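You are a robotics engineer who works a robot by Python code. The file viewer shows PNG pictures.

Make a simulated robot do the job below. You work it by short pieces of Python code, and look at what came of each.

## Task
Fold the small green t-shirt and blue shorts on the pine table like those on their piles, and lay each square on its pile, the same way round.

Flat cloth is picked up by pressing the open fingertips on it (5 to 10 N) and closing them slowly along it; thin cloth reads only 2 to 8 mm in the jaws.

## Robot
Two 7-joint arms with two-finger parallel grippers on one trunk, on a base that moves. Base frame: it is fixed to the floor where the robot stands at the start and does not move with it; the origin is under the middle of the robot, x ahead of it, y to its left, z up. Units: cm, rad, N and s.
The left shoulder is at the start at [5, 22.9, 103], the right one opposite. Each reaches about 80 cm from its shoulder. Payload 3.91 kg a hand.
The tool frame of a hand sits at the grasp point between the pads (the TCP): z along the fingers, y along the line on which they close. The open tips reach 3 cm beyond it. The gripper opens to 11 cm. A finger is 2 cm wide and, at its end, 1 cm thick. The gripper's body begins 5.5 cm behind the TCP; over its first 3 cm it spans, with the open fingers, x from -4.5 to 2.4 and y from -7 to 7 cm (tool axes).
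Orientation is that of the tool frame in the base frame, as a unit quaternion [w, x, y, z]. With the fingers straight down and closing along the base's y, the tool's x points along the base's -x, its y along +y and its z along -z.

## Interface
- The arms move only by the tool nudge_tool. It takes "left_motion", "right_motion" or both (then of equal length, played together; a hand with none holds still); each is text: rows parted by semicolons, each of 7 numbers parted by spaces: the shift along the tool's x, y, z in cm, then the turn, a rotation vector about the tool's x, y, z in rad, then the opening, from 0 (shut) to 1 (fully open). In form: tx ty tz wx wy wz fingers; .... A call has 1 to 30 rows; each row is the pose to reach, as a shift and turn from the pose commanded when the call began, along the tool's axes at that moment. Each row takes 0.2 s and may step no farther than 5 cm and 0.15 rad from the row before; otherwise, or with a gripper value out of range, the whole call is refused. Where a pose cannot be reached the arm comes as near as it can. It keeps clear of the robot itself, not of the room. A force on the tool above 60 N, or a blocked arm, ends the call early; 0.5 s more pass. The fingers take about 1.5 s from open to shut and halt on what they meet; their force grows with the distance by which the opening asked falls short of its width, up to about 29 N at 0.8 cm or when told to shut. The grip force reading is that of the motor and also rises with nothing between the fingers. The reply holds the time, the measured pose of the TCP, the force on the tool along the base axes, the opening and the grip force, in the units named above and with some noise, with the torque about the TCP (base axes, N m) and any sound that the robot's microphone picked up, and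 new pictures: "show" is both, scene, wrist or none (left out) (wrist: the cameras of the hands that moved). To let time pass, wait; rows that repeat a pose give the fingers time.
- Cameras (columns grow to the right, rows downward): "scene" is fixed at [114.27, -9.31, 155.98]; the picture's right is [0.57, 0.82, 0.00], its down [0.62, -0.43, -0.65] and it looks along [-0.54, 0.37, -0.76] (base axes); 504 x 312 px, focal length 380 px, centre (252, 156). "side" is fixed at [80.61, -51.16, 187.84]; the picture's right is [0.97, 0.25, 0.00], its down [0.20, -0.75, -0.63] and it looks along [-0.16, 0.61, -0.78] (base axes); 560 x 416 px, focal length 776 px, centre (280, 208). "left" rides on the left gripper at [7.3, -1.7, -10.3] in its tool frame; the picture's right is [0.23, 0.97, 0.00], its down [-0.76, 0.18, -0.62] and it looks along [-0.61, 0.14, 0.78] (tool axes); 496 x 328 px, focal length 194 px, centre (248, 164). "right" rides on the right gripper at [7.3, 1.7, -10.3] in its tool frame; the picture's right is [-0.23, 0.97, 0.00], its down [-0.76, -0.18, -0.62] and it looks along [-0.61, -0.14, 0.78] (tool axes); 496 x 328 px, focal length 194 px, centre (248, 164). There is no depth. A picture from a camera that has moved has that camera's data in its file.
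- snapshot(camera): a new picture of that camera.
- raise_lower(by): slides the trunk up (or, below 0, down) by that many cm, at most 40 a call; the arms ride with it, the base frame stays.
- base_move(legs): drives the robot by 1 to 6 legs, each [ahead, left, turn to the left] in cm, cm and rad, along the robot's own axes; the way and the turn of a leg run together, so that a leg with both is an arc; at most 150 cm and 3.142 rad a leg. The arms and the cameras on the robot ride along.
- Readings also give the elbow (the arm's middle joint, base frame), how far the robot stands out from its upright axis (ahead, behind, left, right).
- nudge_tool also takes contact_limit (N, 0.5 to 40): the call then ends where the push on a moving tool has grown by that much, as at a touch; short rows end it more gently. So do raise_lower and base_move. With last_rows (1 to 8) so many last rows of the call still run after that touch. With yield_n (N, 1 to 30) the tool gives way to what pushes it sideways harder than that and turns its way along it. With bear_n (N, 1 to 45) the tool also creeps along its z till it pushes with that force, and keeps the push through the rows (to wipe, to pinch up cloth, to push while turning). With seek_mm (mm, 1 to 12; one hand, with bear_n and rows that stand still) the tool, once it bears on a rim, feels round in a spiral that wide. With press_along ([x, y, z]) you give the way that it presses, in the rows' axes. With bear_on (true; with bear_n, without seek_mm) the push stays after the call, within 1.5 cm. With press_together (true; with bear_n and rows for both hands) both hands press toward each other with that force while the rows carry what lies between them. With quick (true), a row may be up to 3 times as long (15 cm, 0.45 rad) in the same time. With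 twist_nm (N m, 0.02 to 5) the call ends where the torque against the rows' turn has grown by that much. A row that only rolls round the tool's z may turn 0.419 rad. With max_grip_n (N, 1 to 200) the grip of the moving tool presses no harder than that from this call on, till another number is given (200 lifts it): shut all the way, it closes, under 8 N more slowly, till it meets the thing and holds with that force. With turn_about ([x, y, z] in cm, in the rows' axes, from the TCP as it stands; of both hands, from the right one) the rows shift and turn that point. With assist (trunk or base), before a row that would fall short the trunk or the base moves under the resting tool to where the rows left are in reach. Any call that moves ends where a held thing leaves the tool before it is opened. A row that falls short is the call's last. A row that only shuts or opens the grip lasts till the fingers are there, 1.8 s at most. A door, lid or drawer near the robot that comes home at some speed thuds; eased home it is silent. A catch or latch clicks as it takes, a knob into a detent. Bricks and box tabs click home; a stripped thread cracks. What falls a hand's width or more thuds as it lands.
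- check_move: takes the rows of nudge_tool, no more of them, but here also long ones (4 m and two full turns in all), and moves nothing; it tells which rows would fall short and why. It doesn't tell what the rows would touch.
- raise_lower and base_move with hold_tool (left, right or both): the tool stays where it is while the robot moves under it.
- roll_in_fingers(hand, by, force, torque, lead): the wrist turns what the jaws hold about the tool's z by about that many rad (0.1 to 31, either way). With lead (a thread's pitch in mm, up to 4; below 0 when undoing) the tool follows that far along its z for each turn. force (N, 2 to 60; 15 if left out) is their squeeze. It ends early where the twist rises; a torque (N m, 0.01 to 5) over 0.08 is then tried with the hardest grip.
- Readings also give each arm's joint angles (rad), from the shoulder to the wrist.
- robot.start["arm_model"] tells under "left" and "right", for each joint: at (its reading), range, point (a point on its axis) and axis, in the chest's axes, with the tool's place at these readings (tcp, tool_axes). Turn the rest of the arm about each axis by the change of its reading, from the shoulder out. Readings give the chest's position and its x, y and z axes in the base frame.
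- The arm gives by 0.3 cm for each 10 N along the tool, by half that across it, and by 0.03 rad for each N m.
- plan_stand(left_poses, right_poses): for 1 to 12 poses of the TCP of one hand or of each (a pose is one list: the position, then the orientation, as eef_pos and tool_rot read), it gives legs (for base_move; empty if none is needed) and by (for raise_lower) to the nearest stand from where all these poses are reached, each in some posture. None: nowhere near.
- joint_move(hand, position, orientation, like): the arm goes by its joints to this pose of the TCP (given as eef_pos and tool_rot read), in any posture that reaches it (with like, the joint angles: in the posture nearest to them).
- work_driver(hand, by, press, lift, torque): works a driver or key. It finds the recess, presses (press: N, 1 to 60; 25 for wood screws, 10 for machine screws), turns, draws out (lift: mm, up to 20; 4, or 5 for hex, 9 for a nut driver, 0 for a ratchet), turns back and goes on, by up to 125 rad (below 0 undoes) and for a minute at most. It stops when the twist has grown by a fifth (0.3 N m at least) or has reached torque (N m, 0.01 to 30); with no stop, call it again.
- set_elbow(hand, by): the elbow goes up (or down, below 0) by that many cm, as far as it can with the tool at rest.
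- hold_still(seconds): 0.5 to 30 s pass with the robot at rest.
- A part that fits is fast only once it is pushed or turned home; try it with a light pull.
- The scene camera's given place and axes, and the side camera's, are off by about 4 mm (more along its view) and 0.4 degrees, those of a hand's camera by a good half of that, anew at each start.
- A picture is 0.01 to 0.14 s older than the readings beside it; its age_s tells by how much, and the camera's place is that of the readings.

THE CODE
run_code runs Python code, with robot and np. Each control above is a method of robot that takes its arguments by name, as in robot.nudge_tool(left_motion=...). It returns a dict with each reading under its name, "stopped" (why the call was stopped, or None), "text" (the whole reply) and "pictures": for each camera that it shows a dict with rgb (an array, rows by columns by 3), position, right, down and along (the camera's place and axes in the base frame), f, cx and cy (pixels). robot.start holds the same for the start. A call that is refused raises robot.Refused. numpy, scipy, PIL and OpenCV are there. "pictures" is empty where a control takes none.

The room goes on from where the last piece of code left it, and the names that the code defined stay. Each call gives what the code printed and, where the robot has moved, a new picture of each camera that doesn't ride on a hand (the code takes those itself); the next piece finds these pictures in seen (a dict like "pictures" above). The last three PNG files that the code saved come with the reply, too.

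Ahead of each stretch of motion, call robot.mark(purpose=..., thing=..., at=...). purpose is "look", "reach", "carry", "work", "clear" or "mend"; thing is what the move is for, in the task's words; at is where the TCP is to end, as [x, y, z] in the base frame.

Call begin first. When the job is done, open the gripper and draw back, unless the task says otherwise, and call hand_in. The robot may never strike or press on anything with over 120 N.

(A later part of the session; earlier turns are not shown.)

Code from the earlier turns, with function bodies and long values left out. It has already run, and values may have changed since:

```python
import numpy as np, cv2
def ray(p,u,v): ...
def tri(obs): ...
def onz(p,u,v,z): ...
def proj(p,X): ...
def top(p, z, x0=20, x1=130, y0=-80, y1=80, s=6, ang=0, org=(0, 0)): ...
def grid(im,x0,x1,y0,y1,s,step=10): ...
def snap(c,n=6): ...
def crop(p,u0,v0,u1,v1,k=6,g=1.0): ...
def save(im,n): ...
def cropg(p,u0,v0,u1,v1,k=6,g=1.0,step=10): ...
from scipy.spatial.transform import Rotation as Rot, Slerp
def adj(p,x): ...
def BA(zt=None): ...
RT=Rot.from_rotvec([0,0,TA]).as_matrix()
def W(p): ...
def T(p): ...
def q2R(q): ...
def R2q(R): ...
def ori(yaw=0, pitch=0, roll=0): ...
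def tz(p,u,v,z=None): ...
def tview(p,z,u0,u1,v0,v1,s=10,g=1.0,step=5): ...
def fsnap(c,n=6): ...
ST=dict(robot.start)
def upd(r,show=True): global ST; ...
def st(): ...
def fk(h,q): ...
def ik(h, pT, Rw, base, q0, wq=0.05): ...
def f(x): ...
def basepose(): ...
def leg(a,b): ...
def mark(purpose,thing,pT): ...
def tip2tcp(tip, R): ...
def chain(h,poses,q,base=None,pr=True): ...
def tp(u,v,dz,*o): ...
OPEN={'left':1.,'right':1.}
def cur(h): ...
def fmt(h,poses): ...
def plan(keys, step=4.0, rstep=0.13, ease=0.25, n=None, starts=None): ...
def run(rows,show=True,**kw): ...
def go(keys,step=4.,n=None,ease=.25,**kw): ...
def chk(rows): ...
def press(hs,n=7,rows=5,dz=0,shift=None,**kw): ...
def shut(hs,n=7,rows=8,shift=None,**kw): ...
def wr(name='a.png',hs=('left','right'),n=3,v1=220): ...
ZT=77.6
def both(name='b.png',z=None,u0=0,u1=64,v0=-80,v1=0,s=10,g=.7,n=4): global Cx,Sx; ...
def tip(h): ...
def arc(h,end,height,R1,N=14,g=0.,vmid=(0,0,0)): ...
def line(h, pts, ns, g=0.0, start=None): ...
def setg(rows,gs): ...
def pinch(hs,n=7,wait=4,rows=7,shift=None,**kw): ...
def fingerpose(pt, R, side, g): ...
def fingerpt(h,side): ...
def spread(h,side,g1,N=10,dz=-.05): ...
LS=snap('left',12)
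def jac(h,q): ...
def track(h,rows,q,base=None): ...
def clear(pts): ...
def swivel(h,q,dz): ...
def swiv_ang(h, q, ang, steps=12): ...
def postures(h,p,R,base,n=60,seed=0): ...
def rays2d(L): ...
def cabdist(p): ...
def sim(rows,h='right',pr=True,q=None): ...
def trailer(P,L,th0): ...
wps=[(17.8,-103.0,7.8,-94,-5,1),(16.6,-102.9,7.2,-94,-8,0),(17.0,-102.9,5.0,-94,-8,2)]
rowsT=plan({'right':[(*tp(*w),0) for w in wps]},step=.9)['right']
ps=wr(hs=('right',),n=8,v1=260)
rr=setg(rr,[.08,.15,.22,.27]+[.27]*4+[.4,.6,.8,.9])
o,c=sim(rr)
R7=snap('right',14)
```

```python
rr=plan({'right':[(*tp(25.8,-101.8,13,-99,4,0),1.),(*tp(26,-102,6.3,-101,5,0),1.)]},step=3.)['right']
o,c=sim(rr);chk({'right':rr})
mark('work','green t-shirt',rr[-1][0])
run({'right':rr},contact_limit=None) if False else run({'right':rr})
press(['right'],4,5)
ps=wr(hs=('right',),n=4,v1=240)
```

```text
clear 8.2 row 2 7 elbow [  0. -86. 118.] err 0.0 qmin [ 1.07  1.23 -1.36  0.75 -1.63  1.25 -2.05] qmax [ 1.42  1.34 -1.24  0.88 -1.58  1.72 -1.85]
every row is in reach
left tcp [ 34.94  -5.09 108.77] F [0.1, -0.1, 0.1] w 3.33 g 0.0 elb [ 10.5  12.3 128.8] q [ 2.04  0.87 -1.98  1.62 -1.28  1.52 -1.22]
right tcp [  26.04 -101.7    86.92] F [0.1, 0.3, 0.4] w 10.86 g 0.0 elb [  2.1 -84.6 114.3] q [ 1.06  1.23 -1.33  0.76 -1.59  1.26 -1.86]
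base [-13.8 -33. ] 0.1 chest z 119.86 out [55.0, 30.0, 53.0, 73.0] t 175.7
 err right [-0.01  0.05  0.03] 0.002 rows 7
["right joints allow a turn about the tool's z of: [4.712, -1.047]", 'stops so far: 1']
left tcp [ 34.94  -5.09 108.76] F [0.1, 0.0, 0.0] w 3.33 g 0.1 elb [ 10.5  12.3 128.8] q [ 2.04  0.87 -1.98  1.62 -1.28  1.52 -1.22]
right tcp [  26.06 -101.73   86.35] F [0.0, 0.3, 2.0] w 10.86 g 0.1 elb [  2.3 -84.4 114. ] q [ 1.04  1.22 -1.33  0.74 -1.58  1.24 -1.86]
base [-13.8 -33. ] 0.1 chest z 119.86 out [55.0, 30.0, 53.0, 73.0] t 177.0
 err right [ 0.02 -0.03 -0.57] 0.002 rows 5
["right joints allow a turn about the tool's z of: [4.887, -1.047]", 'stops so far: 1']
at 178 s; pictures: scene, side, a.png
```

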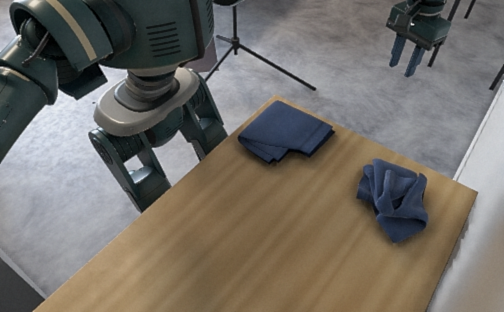

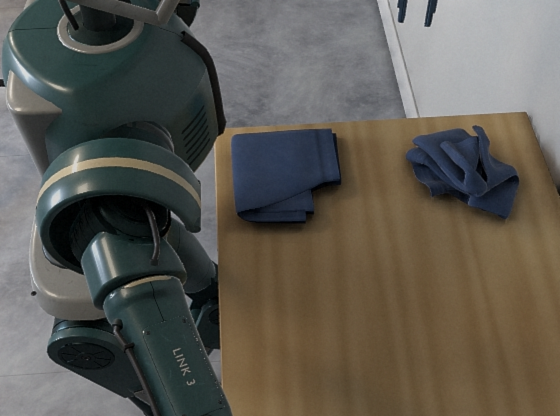

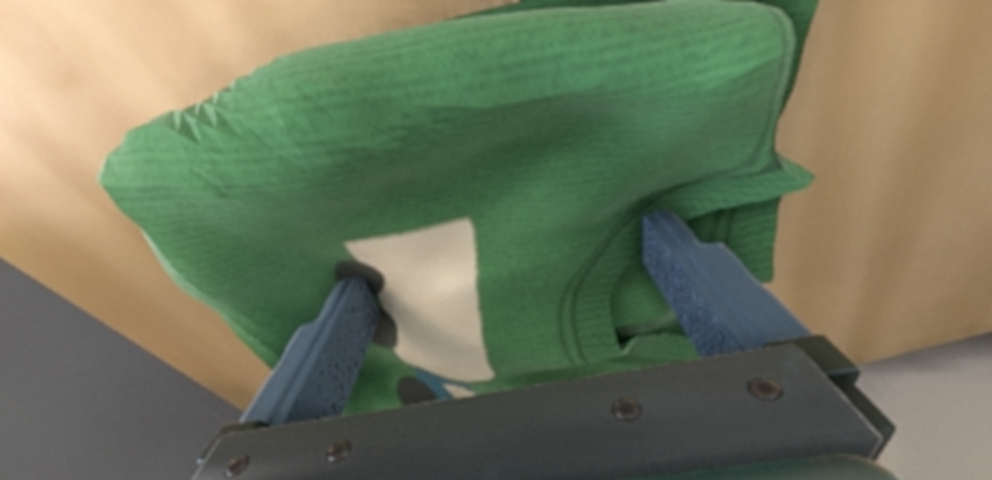

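```python
import time
st()
```

```text
left tcp [ 34.94  -5.09 108.76] F [0.1, 0.0, 0.0] w 3.33 g 0.1 elb [ 10.5  12.3 128.8] q [ 2.04  0.87 -1.98  1.62 -1.28  1.52 -1.22]
right tcp [  26.06 -101.73   86.35] F [0.0, 0.3, 2.0] w 10.86 g 0.1 elb [  2.3 -84.4 114. ] q [ 1.04  1.22 -1.33  0.74 -1.58  1.24 -1.86]
base [-13.8 -33. ] 0.1 chest z 119.86 out [55.0, 30.0, 53.0, 73.0] t 177.0
at 178 s; pictures: none, as the robot has not moved
```

```python
p=snap('right');save(tview(p,ZT+5.5,8,46,-122,-85,22,.75),'a.png')
from PIL import Image
Image.fromarray(np.clip(p['rgb'],0,255).astype(np.uint8)).resize((992,656)).save('b.png')
```

```text
at 178 s; pictures: a.png, b.png
```

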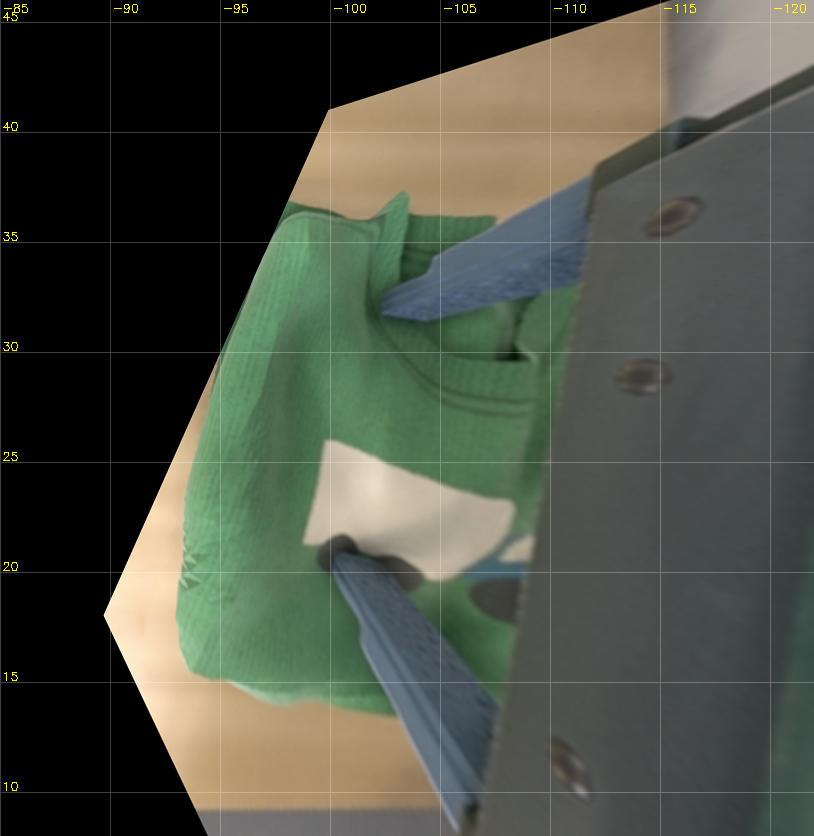

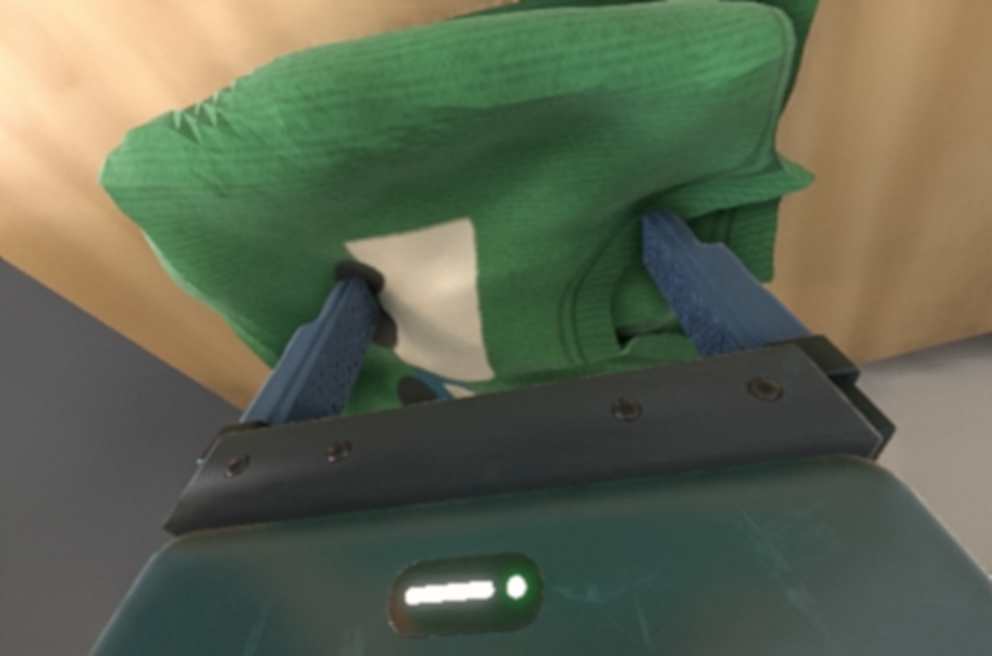

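```python
p0,R0_=cur('right');c=np.array([26,-104,0.])
rows=[]
for s in [0,.15,.35,.55,.75,.9,1,1]:
    a=np.radians(7*s);Rz=Rot.from_euler('z',a).as_matrix()
    p=c+Rz@(p0-c)+np.array([.7*s,0,0])
    rows.append((p,Rz@R0_,OPEN['right']))
sim(rows)
mark('work','small green t-shirt',rows[-1][0])
r=run({'right':rows},bear_n=3)
p=snap('right');save(tview(p,ZT+5.5,8,46,-122,-85,22,.75),'a.png')
```

```text
clear 10.1 row 0 8 elbow [  2. -84. 114.] err 0.0 qmin [ 1.05  1.21 -1.33  0.72 -1.58  1.24 -2.  ] qmax [ 1.05  1.22 -1.33  0.73 -1.58  1.24 -1.87]
left tcp [ 34.94  -5.09 108.76] F [0.1, -0.1, -0.1] w 3.33 g 0.0 elb [ 10.5  12.3 128.8] q [ 2.04  0.87 -1.98  1.62 -1.28  1.52 -1.22]
right tcp [  26.39 -101.74   86.17] F [-0.6, 0.4, 1.2] w 10.86 g 0.1 elb [  2.5 -84.3 113.9] q [ 1.04  1.21 -1.32  0.73 -1.58  1.23 -1.99]
base [-13.8 -33. ] 0.1 chest z 119.86 out [55.0, 30.0, 53.0, 73.0] t 179.6
 err right [-0.09 -0.01 -0.18] 0.005 rows 8
["right joints allow a turn about the tool's z of: [4.887, -0.873]", 'stops so far: 1']
at 181 s; pictures: scene, side, a.png
```

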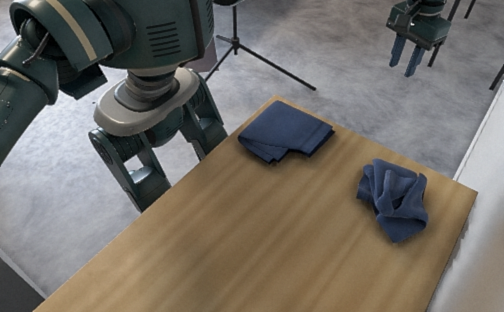

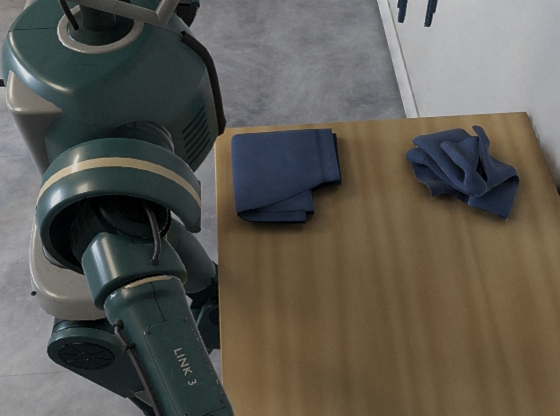

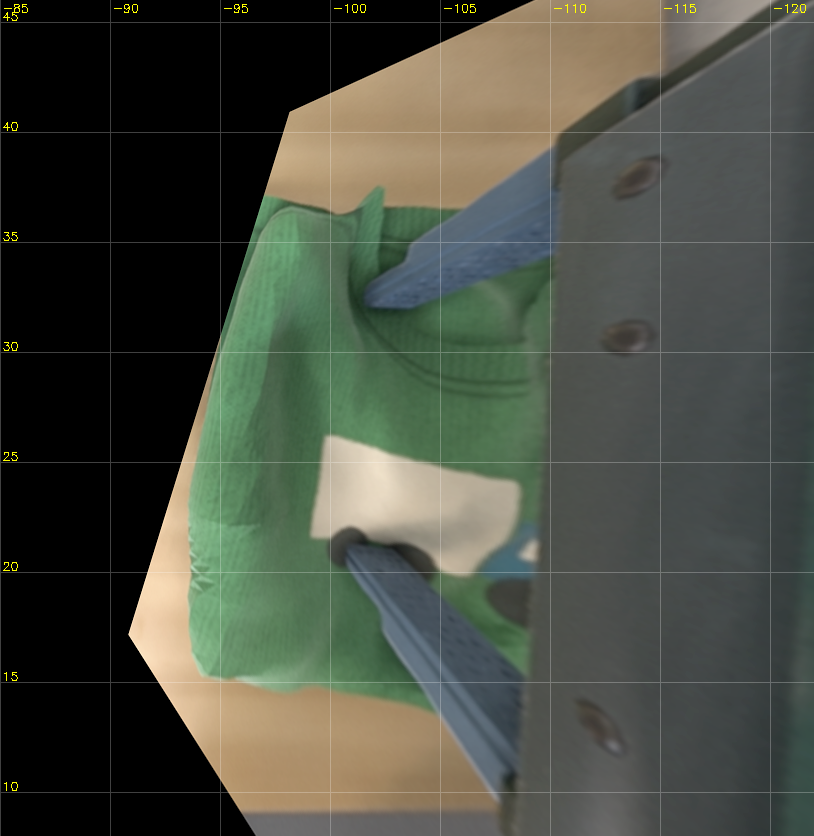

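```python
R1=cur('right')[1];t0=tip('right')
rows=plan({'right':[(tip2tcp(t0+[0,0,4],R1),R1,1.0),(*tp(24.5,-101,24,-94,5,0),1.0)]})
sim(rows['right'])
mark('clear','small green t-shirt',rows['right'][-1][0])
r=run(rows)
p=snap('right');PR1=p;save(tview(p,ZT+5.5,8,46,-122,-85,22,.75),'a.png')
Image.fromarray(np.clip(p['rgb'],0,255).astype(np.uint8)).resize((992,656),Image.LANCZOS).save('b.png')
```

```text
clear 6.3 row 5 6 elbow [ -2. -86. 119.] err 0.0 qmin [ 1.08  1.24 -1.32  0.77 -1.77  1.27 -1.98] qmax [ 1.4   1.42 -1.22  1.05 -1.6   1.69 -1.89]
left tcp [ 34.95  -5.09 108.76] F [0.0, 0.0, 0.1] w 3.33 g 0.2 elb [ 10.5  12.3 128.8] q [ 2.04  0.87 -1.98  1.62 -1.28  1.52 -1.22]
right tcp [  24.65 -100.79  104.57] F [0.0, 0.1, -0.3] w 10.86 g 0.1 elb [ -1.9 -86.3 119.3] q [ 1.38  1.41 -1.19  1.04 -1.78  1.7  -1.9 ]
base [-13.8 -33. ] 0.1 chest z 119.86 out [55.0, 30.0, 53.0, 72.0] t 182.3
 err right [ 0.13 -0.05 -0.02] 0.009 rows 6
["right joints allow a turn about the tool's z of: [4.887, -1.047]", 'stops so far: 1']
at 182 s; pictures: scene, side, a.png, b.png
```

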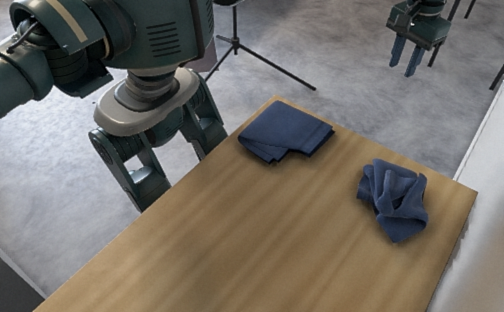

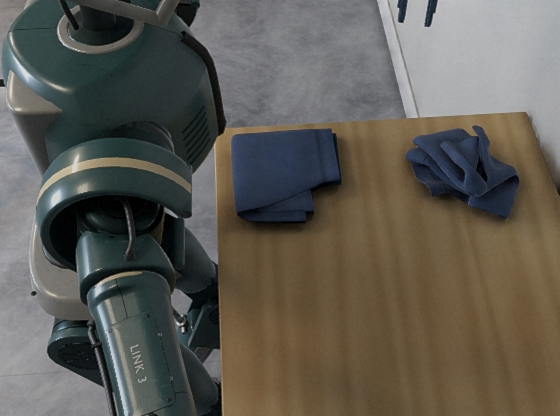

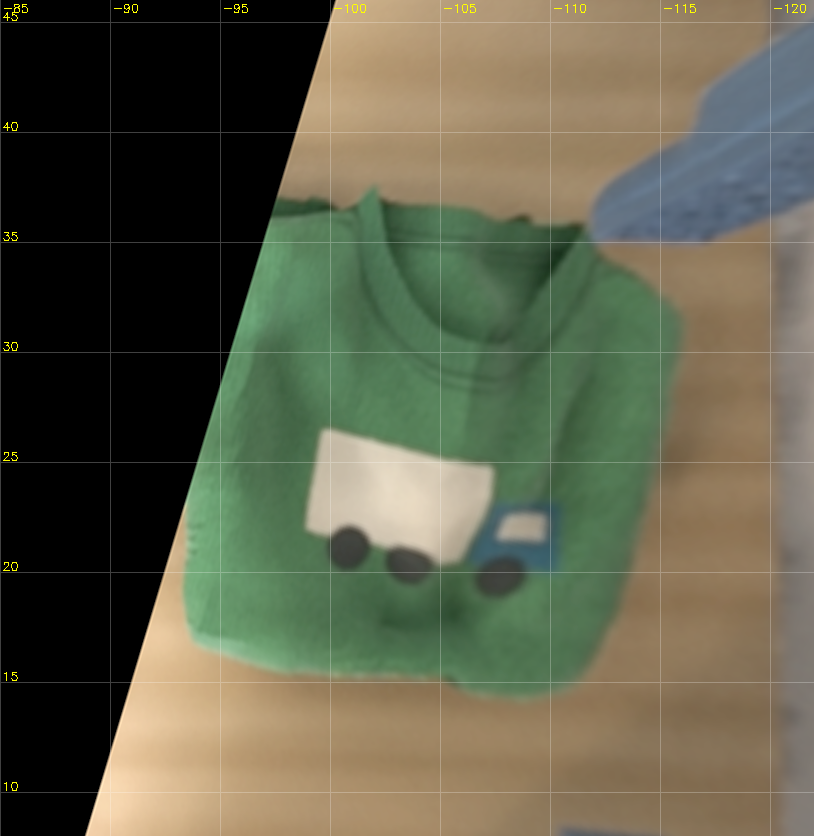

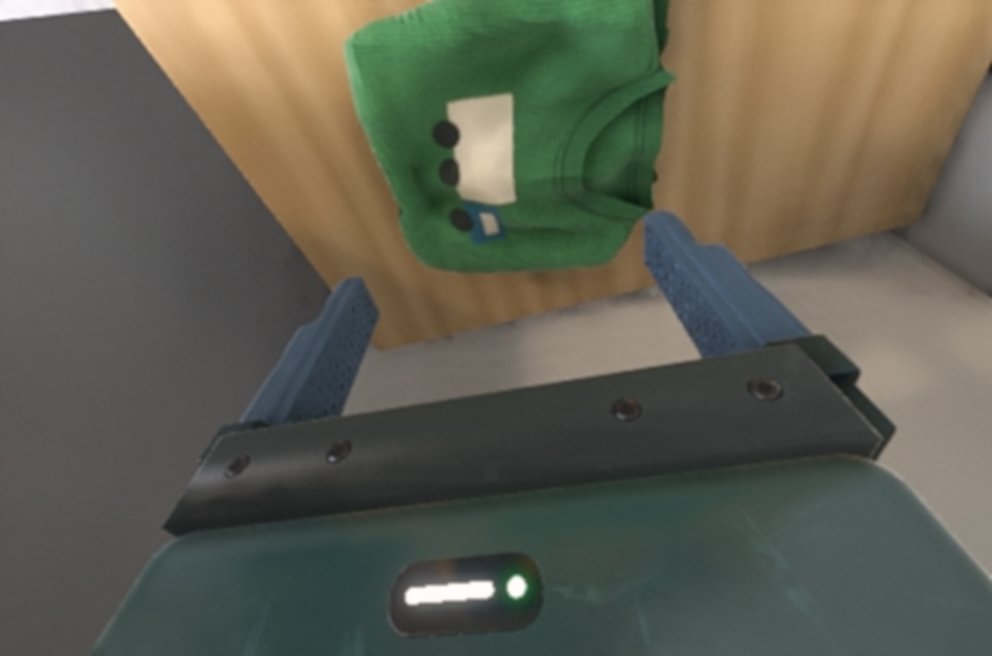

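```python
L1=snap('left',8);S1=fsnap('side',10);C1=fsnap('scene',10)
save(crop(L1,0,0,496,328,2,.7),'a.png')
save(np.hstack([crop(S1,395,115,530,230,7,.55)]),'b.png')
save(np.hstack([crop(C1,345,148,440,252,9,.55)]),'c.png')
```

```text
at 182 s; pictures: a.png, b.png, c.png
```

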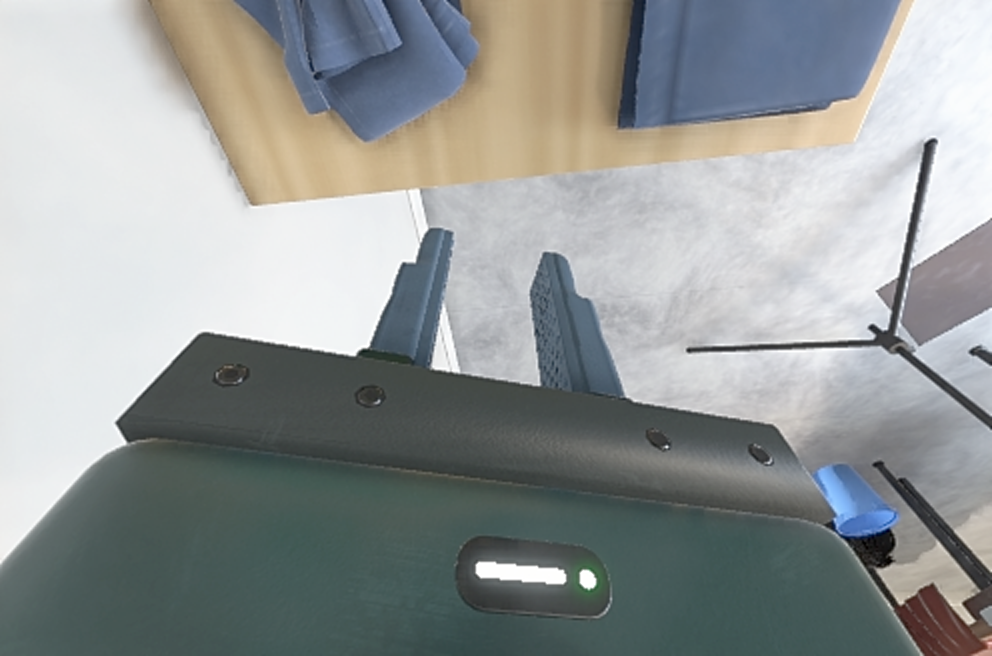

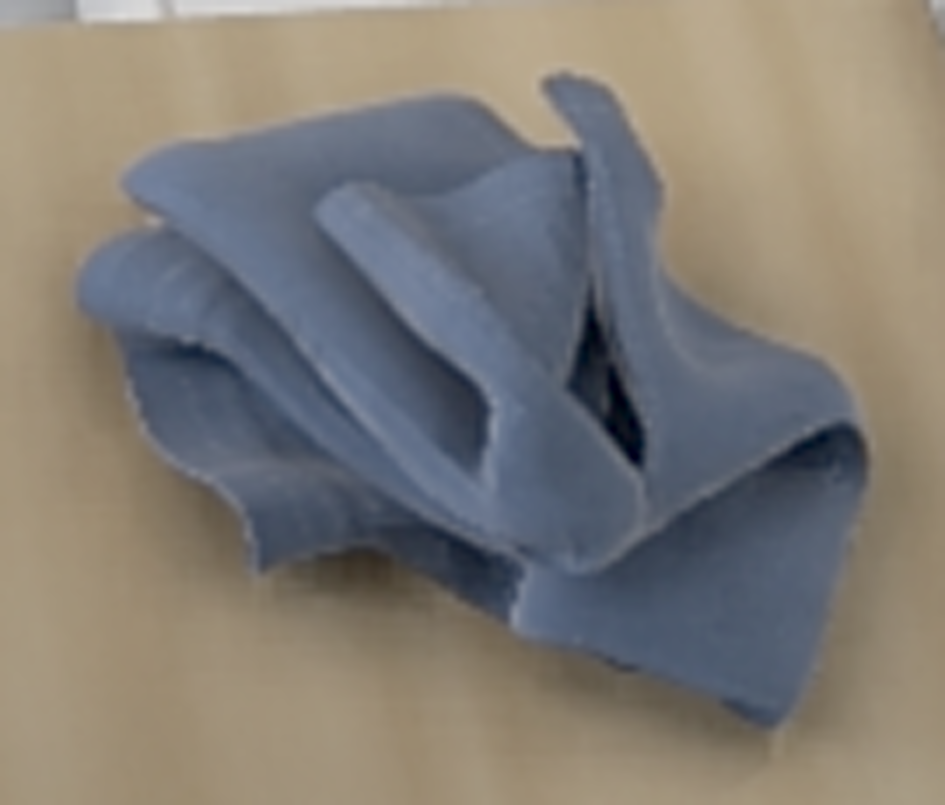

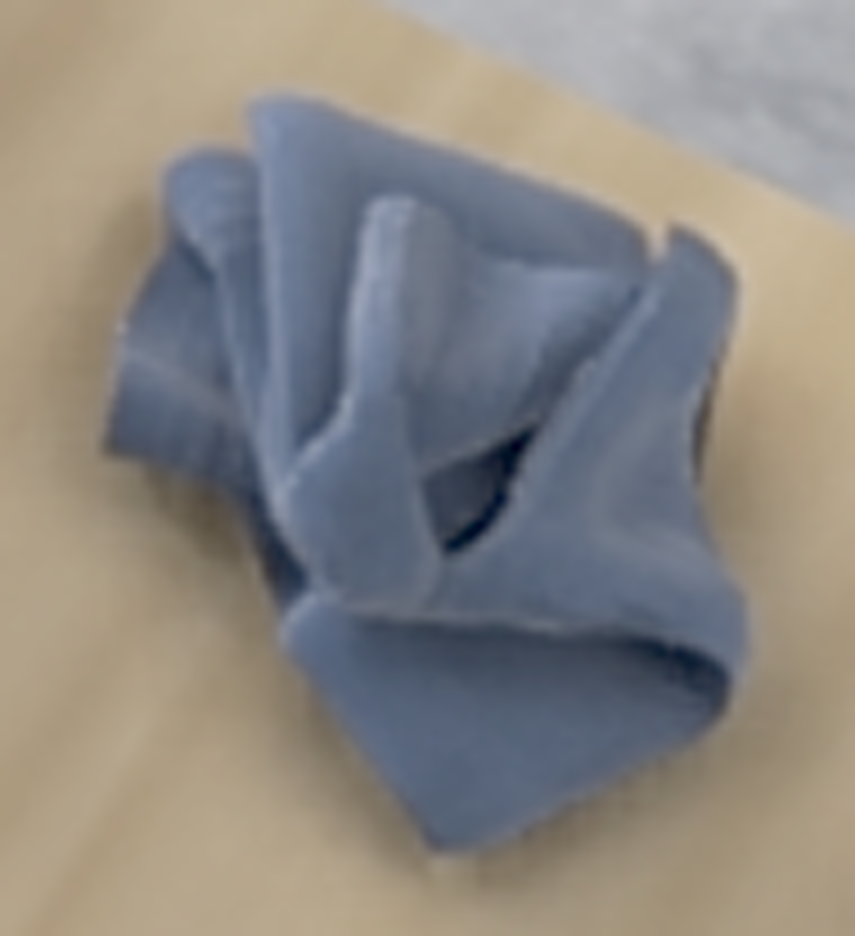

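```python
print(T(LS['position']))
save(crop(LS,0,0,496,328,2,.7),'a.png')
save(tview(LS,ZT+3,32,64,-32,2,28,.7),'b.png')
save(crop(L1,95,0,255,85,7,.8),'c.png')
```

```text
[ 32.14093183 -25.45768059 109.01      ]
at 182 s; pictures: a.png, b.png, c.png
```

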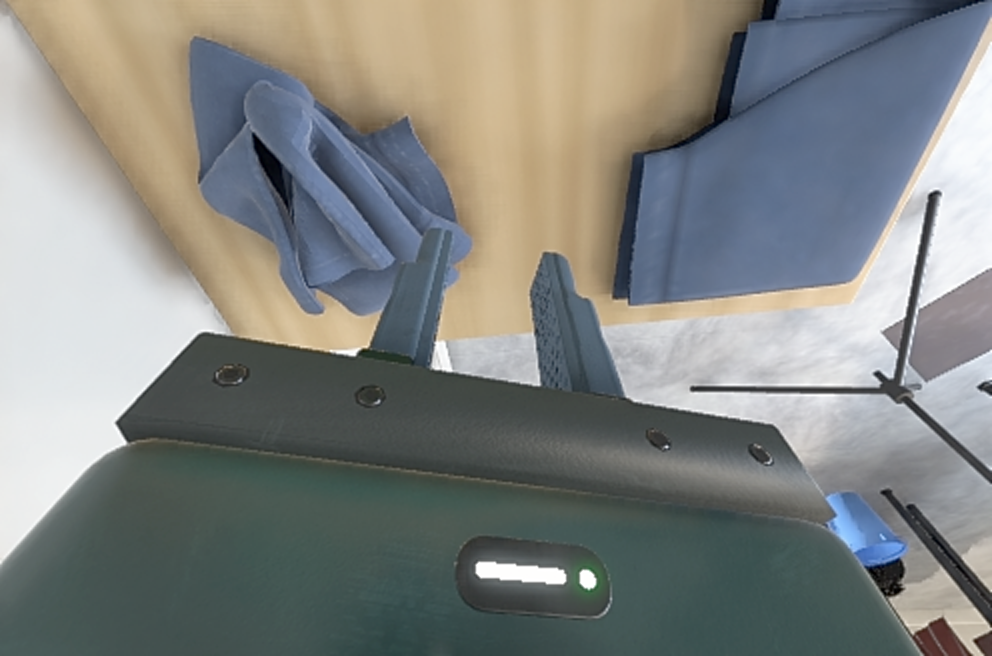

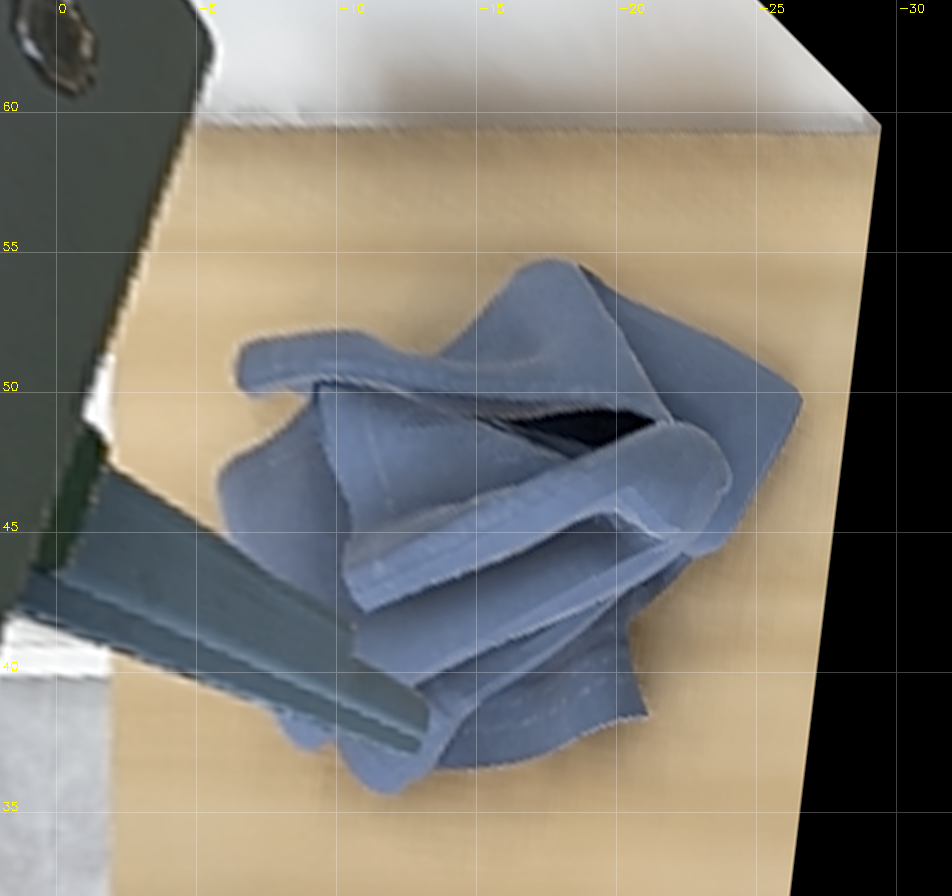

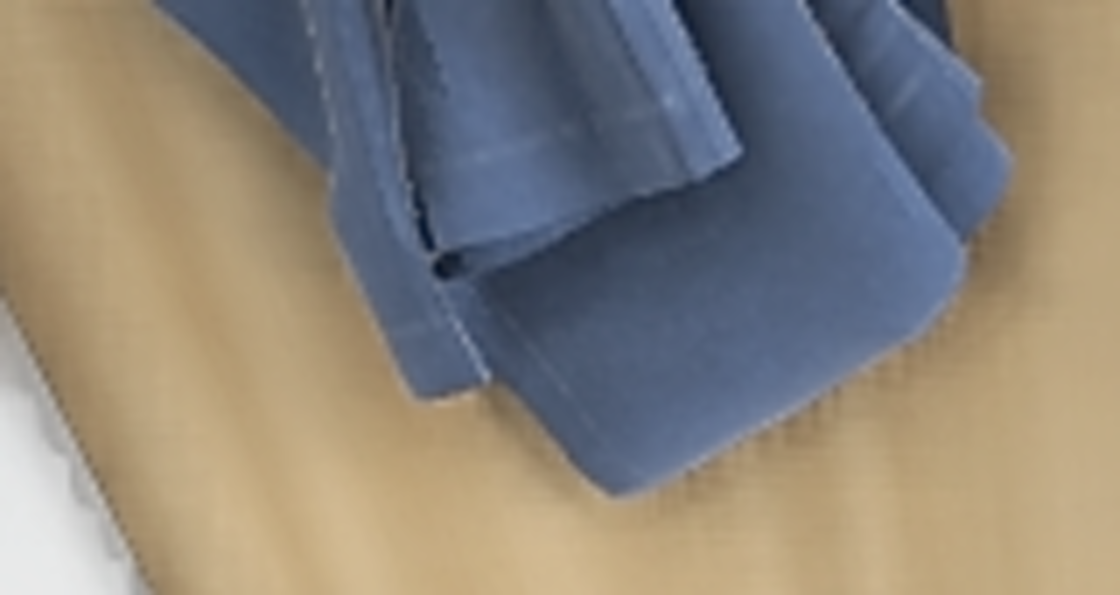

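```python
keys={'right':[(*tp(33,-80,24,-80,8,0),.7),(*tp(38,-52,22,-60,5,0),.35)],
      'left':[(*tp(37.5,-15,20,72,0,0),.33),(*tp(40,-21,10,75,0,0),.35)]}
rows=plan(keys)
sim(rows['right']);o=track('left',rows['left'],np.array(ST['left_joint angles']));print(o[-1][0].round(2),max(x[2] for x in o))
chk(rows)
save(crop(LS,150,30,250,130,9,.6),'a.png')
```

```text
clear 6.5 row 0 16 elbow [ -2. -86. 119.] err 0.0 qmin [ 1.37  0.62 -1.27  1.09 -1.8   1.7  -1.87] qmax [ 1.4   1.41 -1.19  1.63 -1.76  1.81 -1.21]
[ 1.64  0.36 -2.03  1.29 -1.38  1.17 -0.95] 2.5730443219876845e-11
every row is in reach
at 182 s; pictures: scene, side, a.png
```

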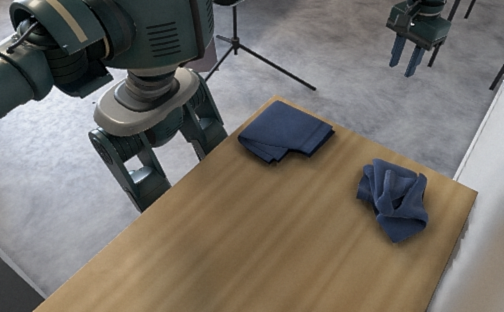

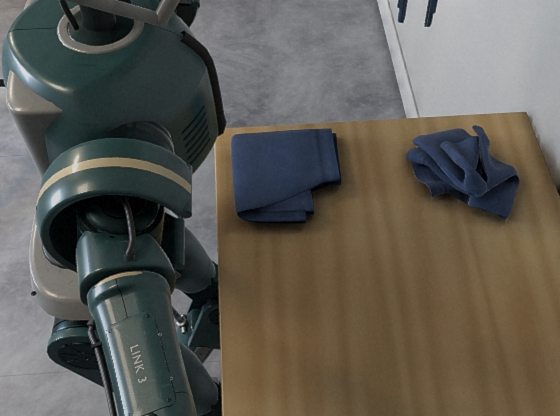

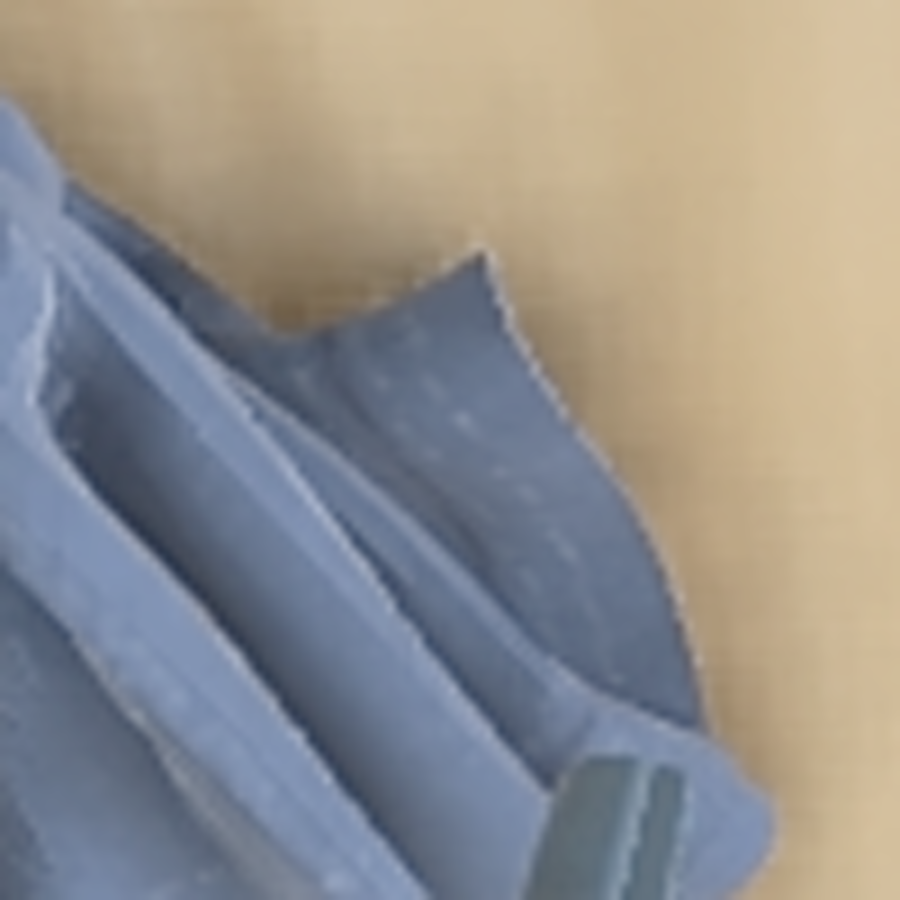

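```python
mark('reach','blue shorts',rows['left'][-1][0])
r=run(rows)
L2=snap('left',8);save(crop(L2,0,0,496,240,2.4,.7),'a.png')
save(tview(L2,ZT+1,30,62,-30,0,30,.65),'b.png')
```

```text
left tcp [ 40.11 -21.08  90.56] F [0.2, 0.1, 0.1] w 3.93 g 0.0 elb [ 20.6  -0.9 120.5] q [ 1.62  0.36 -2.01  1.28 -1.39  1.18 -0.96]
right tcp [ 37.96 -51.81 102.49] F [0.1, 0.2, -0.3] w 4.03 g 0.0 elb [ 17.3 -72.3 116.2] q [ 1.4   0.62 -1.29  1.55 -1.8   1.79 -1.2 ]
base [-13.8 -33. ] 0.1 chest z 119.94 out [60.0, 30.0, 40.0, 46.0] t 186.5
 err right [ 0.09 -0.03 -0.1 ] 0.006 rows 16
 err left [ 0.11 -0.08 -0.04] 0.006 rows 16
["left joints allow a turn about the tool's z of: [1.92, -4.014]", "right joints allow a turn about the tool's z of: [4.189, -1.745]", 'stops so far: 1']
at 187 s; pictures: scene, side, a.png, b.png
```

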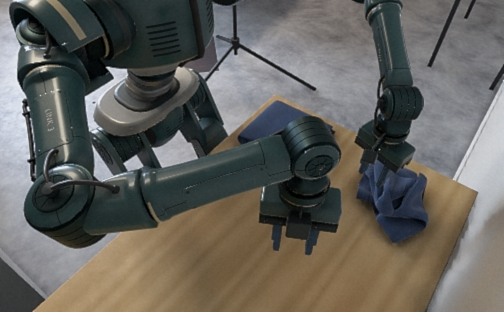

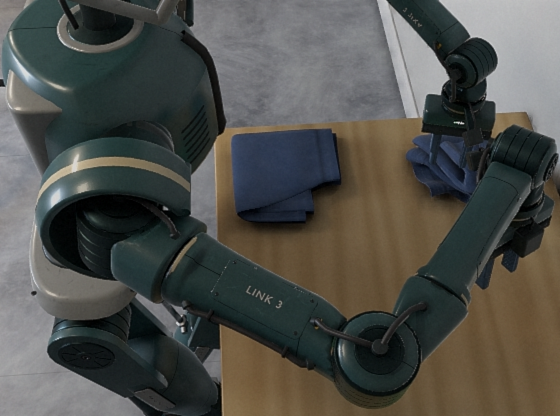

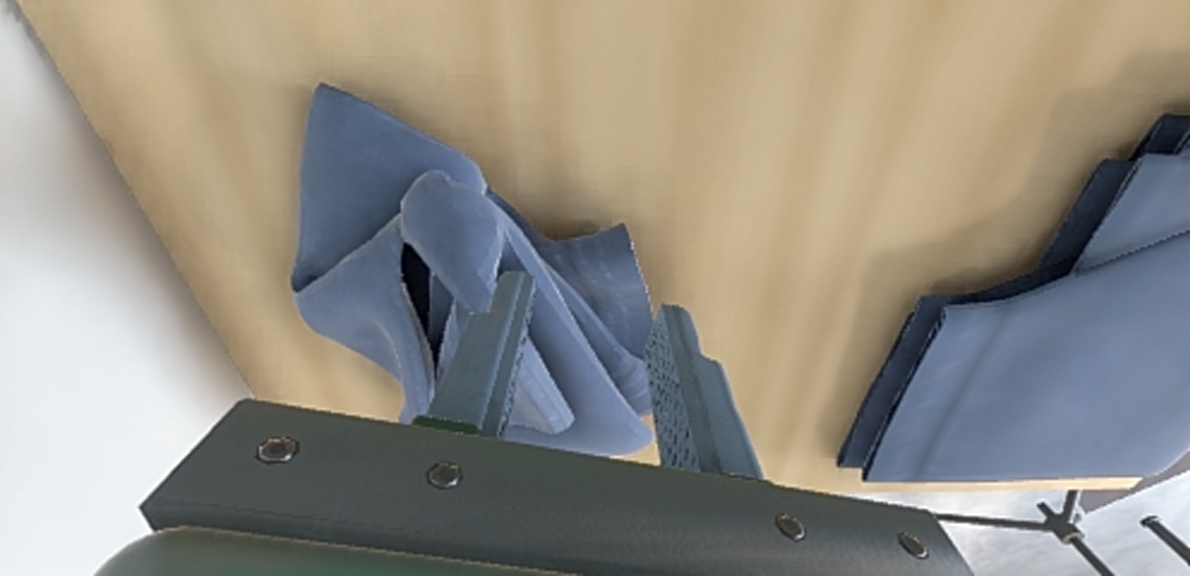

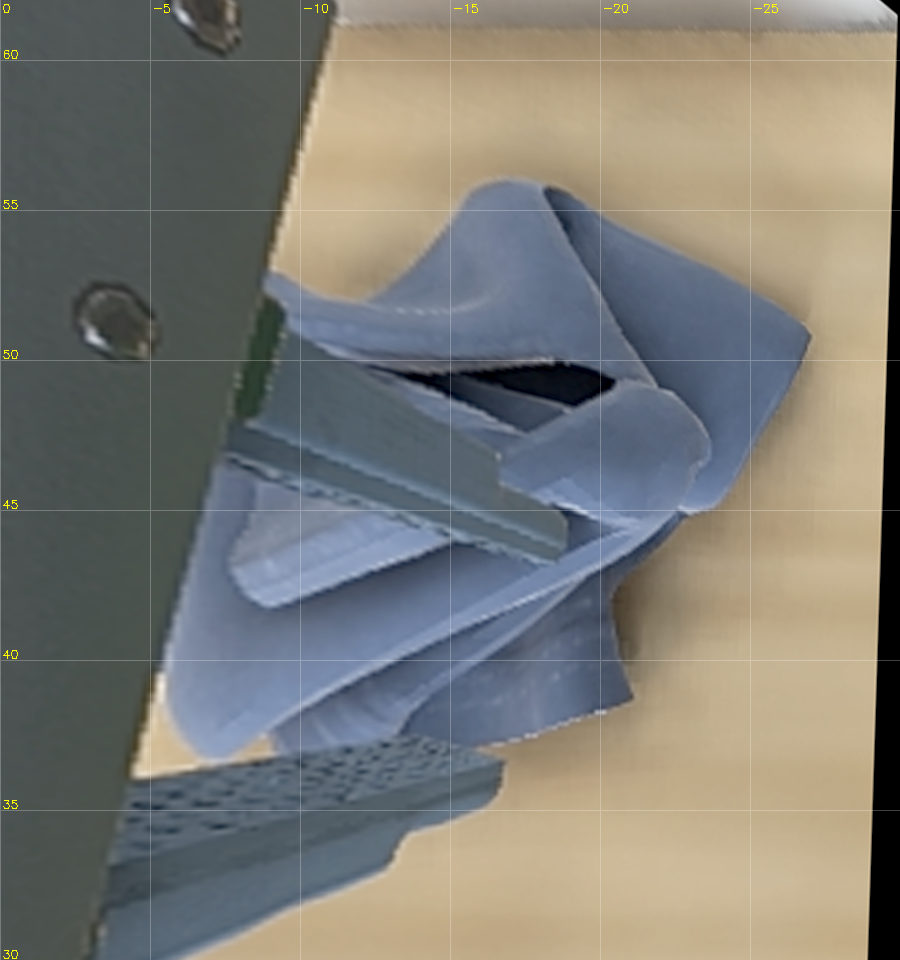

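```python
save(cropg(L2,190,55,290,195,7,.6),'a.png')
save(cropg(S1,400,150,470,205,14,.5),'b.png')
save(cropg(C1,350,160,395,225,14,.5),'c.png')
print(tri([(L2,260.5,93),(LS,150+485/9,30+252/9),(S1,395+258/7,115+574/7),(C1,345+103/9,148+455/9)]))
```

```text
(array([84.06, 43.25, 77.77]), array([0.48, 0.14, 0.34, 0.19]))
at 187 s; pictures: a.png, b.png, c.png
```

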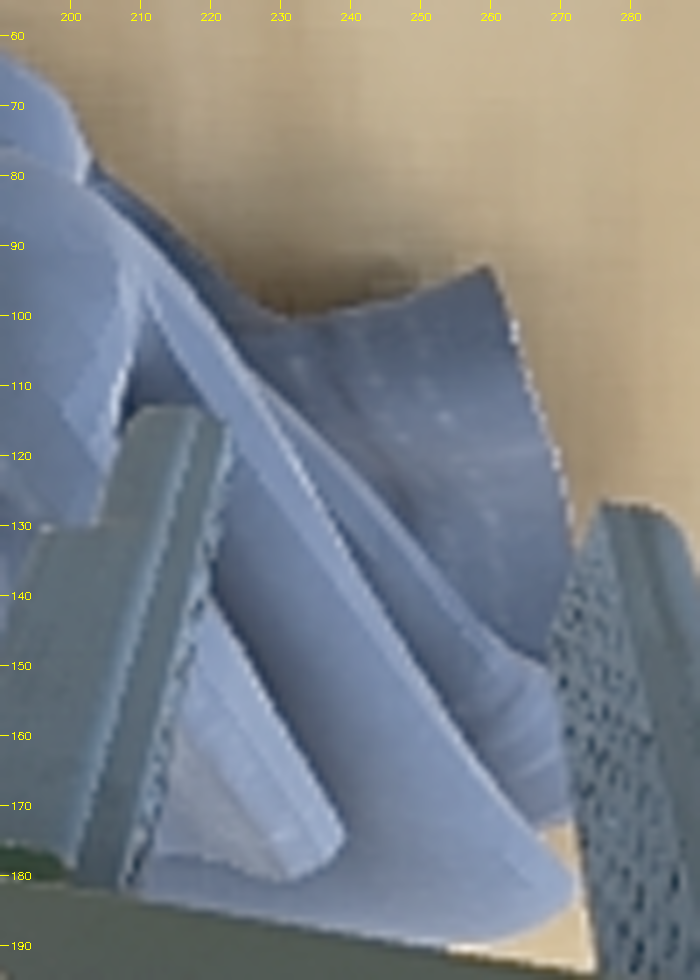

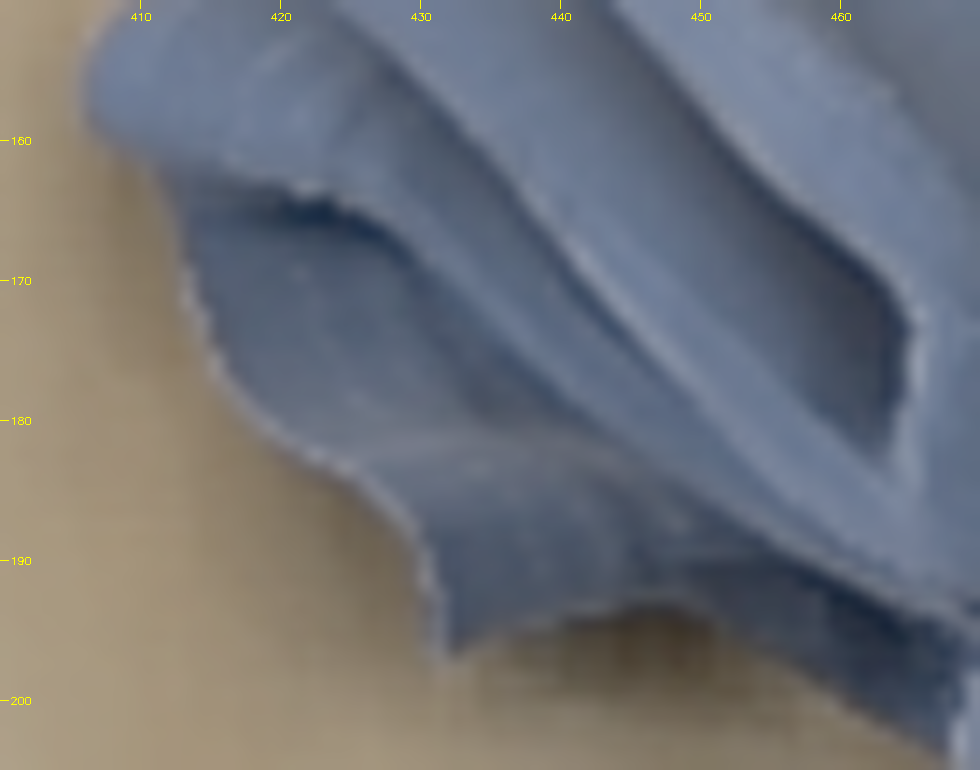

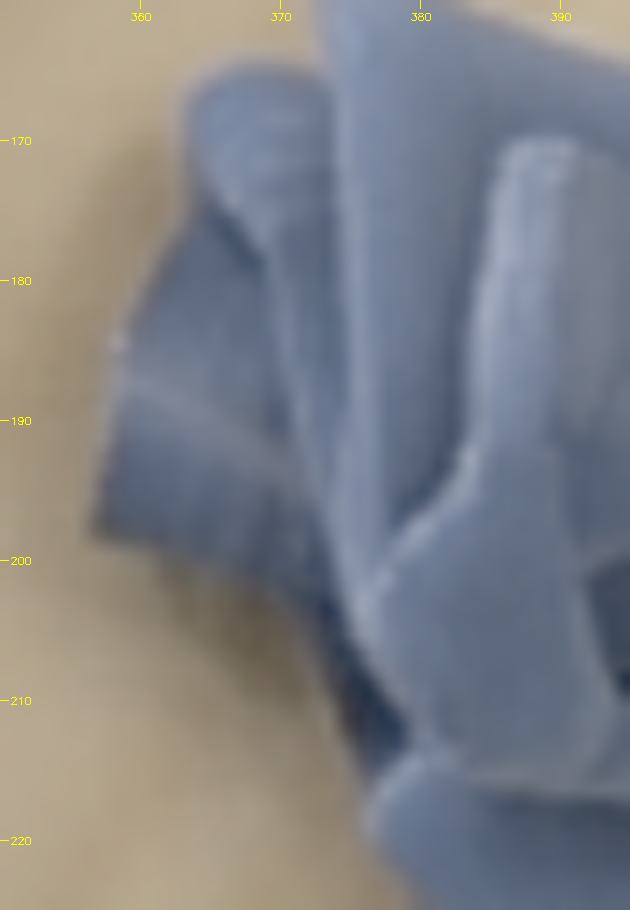

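```python
def ray(p,u,v):
    d=np.array(p['along'])+np.array(p['right'])*(u-p['cx'])/p['f']+np.array(p['down'])*(v-p['cy'])/p['f'];return np.array(p['position']),d/np.linalg.norm(d)
def curve3(pa,A,pb,B):
    B=np.array(B,float);s=np.linspace(0,len(B)-1,200);Bi=np.c_[np.interp(s,range(len(B)),B[:,0]),np.interp(s,range(len(B)),B[:,1])]
    for a in A:
        best=min((tri([(pa,*a),(pb,*b)]) for b in Bi),key=lambda x:x[1].sum())
        print(a,(T(best[0])-[0,0,ZT]).round(2),best[1])
print('overhang');curve3(L2,[(262,146),(250,132),(240,120),(230,110),(223,103)],C1,[(365,173),(369,178),(370.5,187),(372,194),(374.5,202),(376,206),(380,212)])
print('overhang S');curve3(L2,[(262,146),(250,132),(240,120),(230,110),(223,103)],S1,[(415,162),(425,164),(430,168),(440,178),(450,185),(458,190),(468,194)])
print('side edge');curve3(L2,[(250,97.5),(240,100),(231,100.5),(222,96),(212,86)],C1,[(356.5,198.5),(364,200),(370,202.5),(373,208),(377,215)])
print('waist edge');curve3(L2,[(263,102),(266,112),(269,121),(271,130)],C1,[(356.5,198.5),(358,188),(359,183),(364,175)])
```

```text
overhang
(262, 146) [ 38.59 -16.29   4.56] [0. 0.]
(250, 132) [ 39.91 -20.91   9.6 ] [0. 0.]
(240, 120) [ 40.48 -23.17  12.13] [0.01 0.01]
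(230, 110) [ 40.93 -24.28  13.2 ] [0. 0.]
(223, 103) [ 41.8  -23.27   9.42] [0. 0.]
overhang S
(262, 146) [ 38.49 -15.29   3.03] [0.01 0.01]
(250, 132) [ 39.92 -17.31   3.09] [0.02 0.02]
(240, 120) [ 41.05 -18.64   2.55] [0.01 0.01]
(230, 110) [ 42.09 -19.84   2.5 ] [0. 0.]
(223, 103) [ 42.77 -20.68   2.54] [0.01 0.01]
side edge
(250, 97.5) [ 39.82 -20.14  -0.44] [0.01 0.01]
(240, 100) [ 4.105e+01 -2.004e+01  4.000e-02] [0. 0.]
(231, 100.5) [ 42.1  -20.14   0.37] [0. 0.]
(222, 96) [ 43.04 -20.89   0.88] [0. 0.]
(212, 86) [ 43.75 -22.45   2.35] [0. 0.]
waist edge
(263, 102) [ 38.86 -22.62   7.82] [0.07 0.07]
(266, 112) [ 38.44 -20.82   5.66] [0.1 0.1]
(269, 121) [ 37.91 -18.67   3.19] [0.15 0.15]
(271, 130) [ 37.15 -15.13  -1.24] [0.17 0.17]
at 187 s; pictures: none, as the robot has not moved
```

```python
R1=ori(39,25,0);zt=RT.T@R1[:,2];t1=np.array([40.5,-18.4,ZT+1.3])
rows=plan({'left':[(tip2tcp(t1-3.5*zt,R1),R1,.3),(tip2tcp(t1,R1),R1,.3)]},step=3)
o=track('left',rows['left'],np.array(ST['left_joint angles']));print(o[-1][0].round(2),max(x[2] for x in o))
mark('reach','blue shorts',rows['left'][-1][0])
r=run(rows)
L3=snap('left',5);save(crop(L3,100,20,400,220,4,.65),'a.png')
```

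```text
[ 1.56  0.22 -2.3   1.4  -1.93  1.02 -1.03] 6.828950380628316e-11
left tcp [ 39.49 -19.11  81.65] F [-0.2, -0.2, 0.8] w 3.3 g 0.1 elb [ 21.1  -3.4 116.7] q [ 1.5   0.27 -2.19  1.4  -2.    1.09 -1.08]
right tcp [ 37.95 -51.8  102.49] F [0.0, 0.2, -0.1] w 4.03 g 0.0 elb [ 17.3 -72.3 116.1] q [ 1.4   0.62 -1.28  1.55 -1.8   1.79 -1.2 ]
base [-13.8 -33. ] 0.1 chest z 119.94 out [58.0, 30.0, 37.0, 46.0] t 188.8
 err left [-0.02  0.09  0.03] 0.006 rows 9
["left joints allow a turn about the tool's z of: [1.92, -4.538]", 'stops so far: 1']
at 189 s; pictures: scene, side, a.png
```

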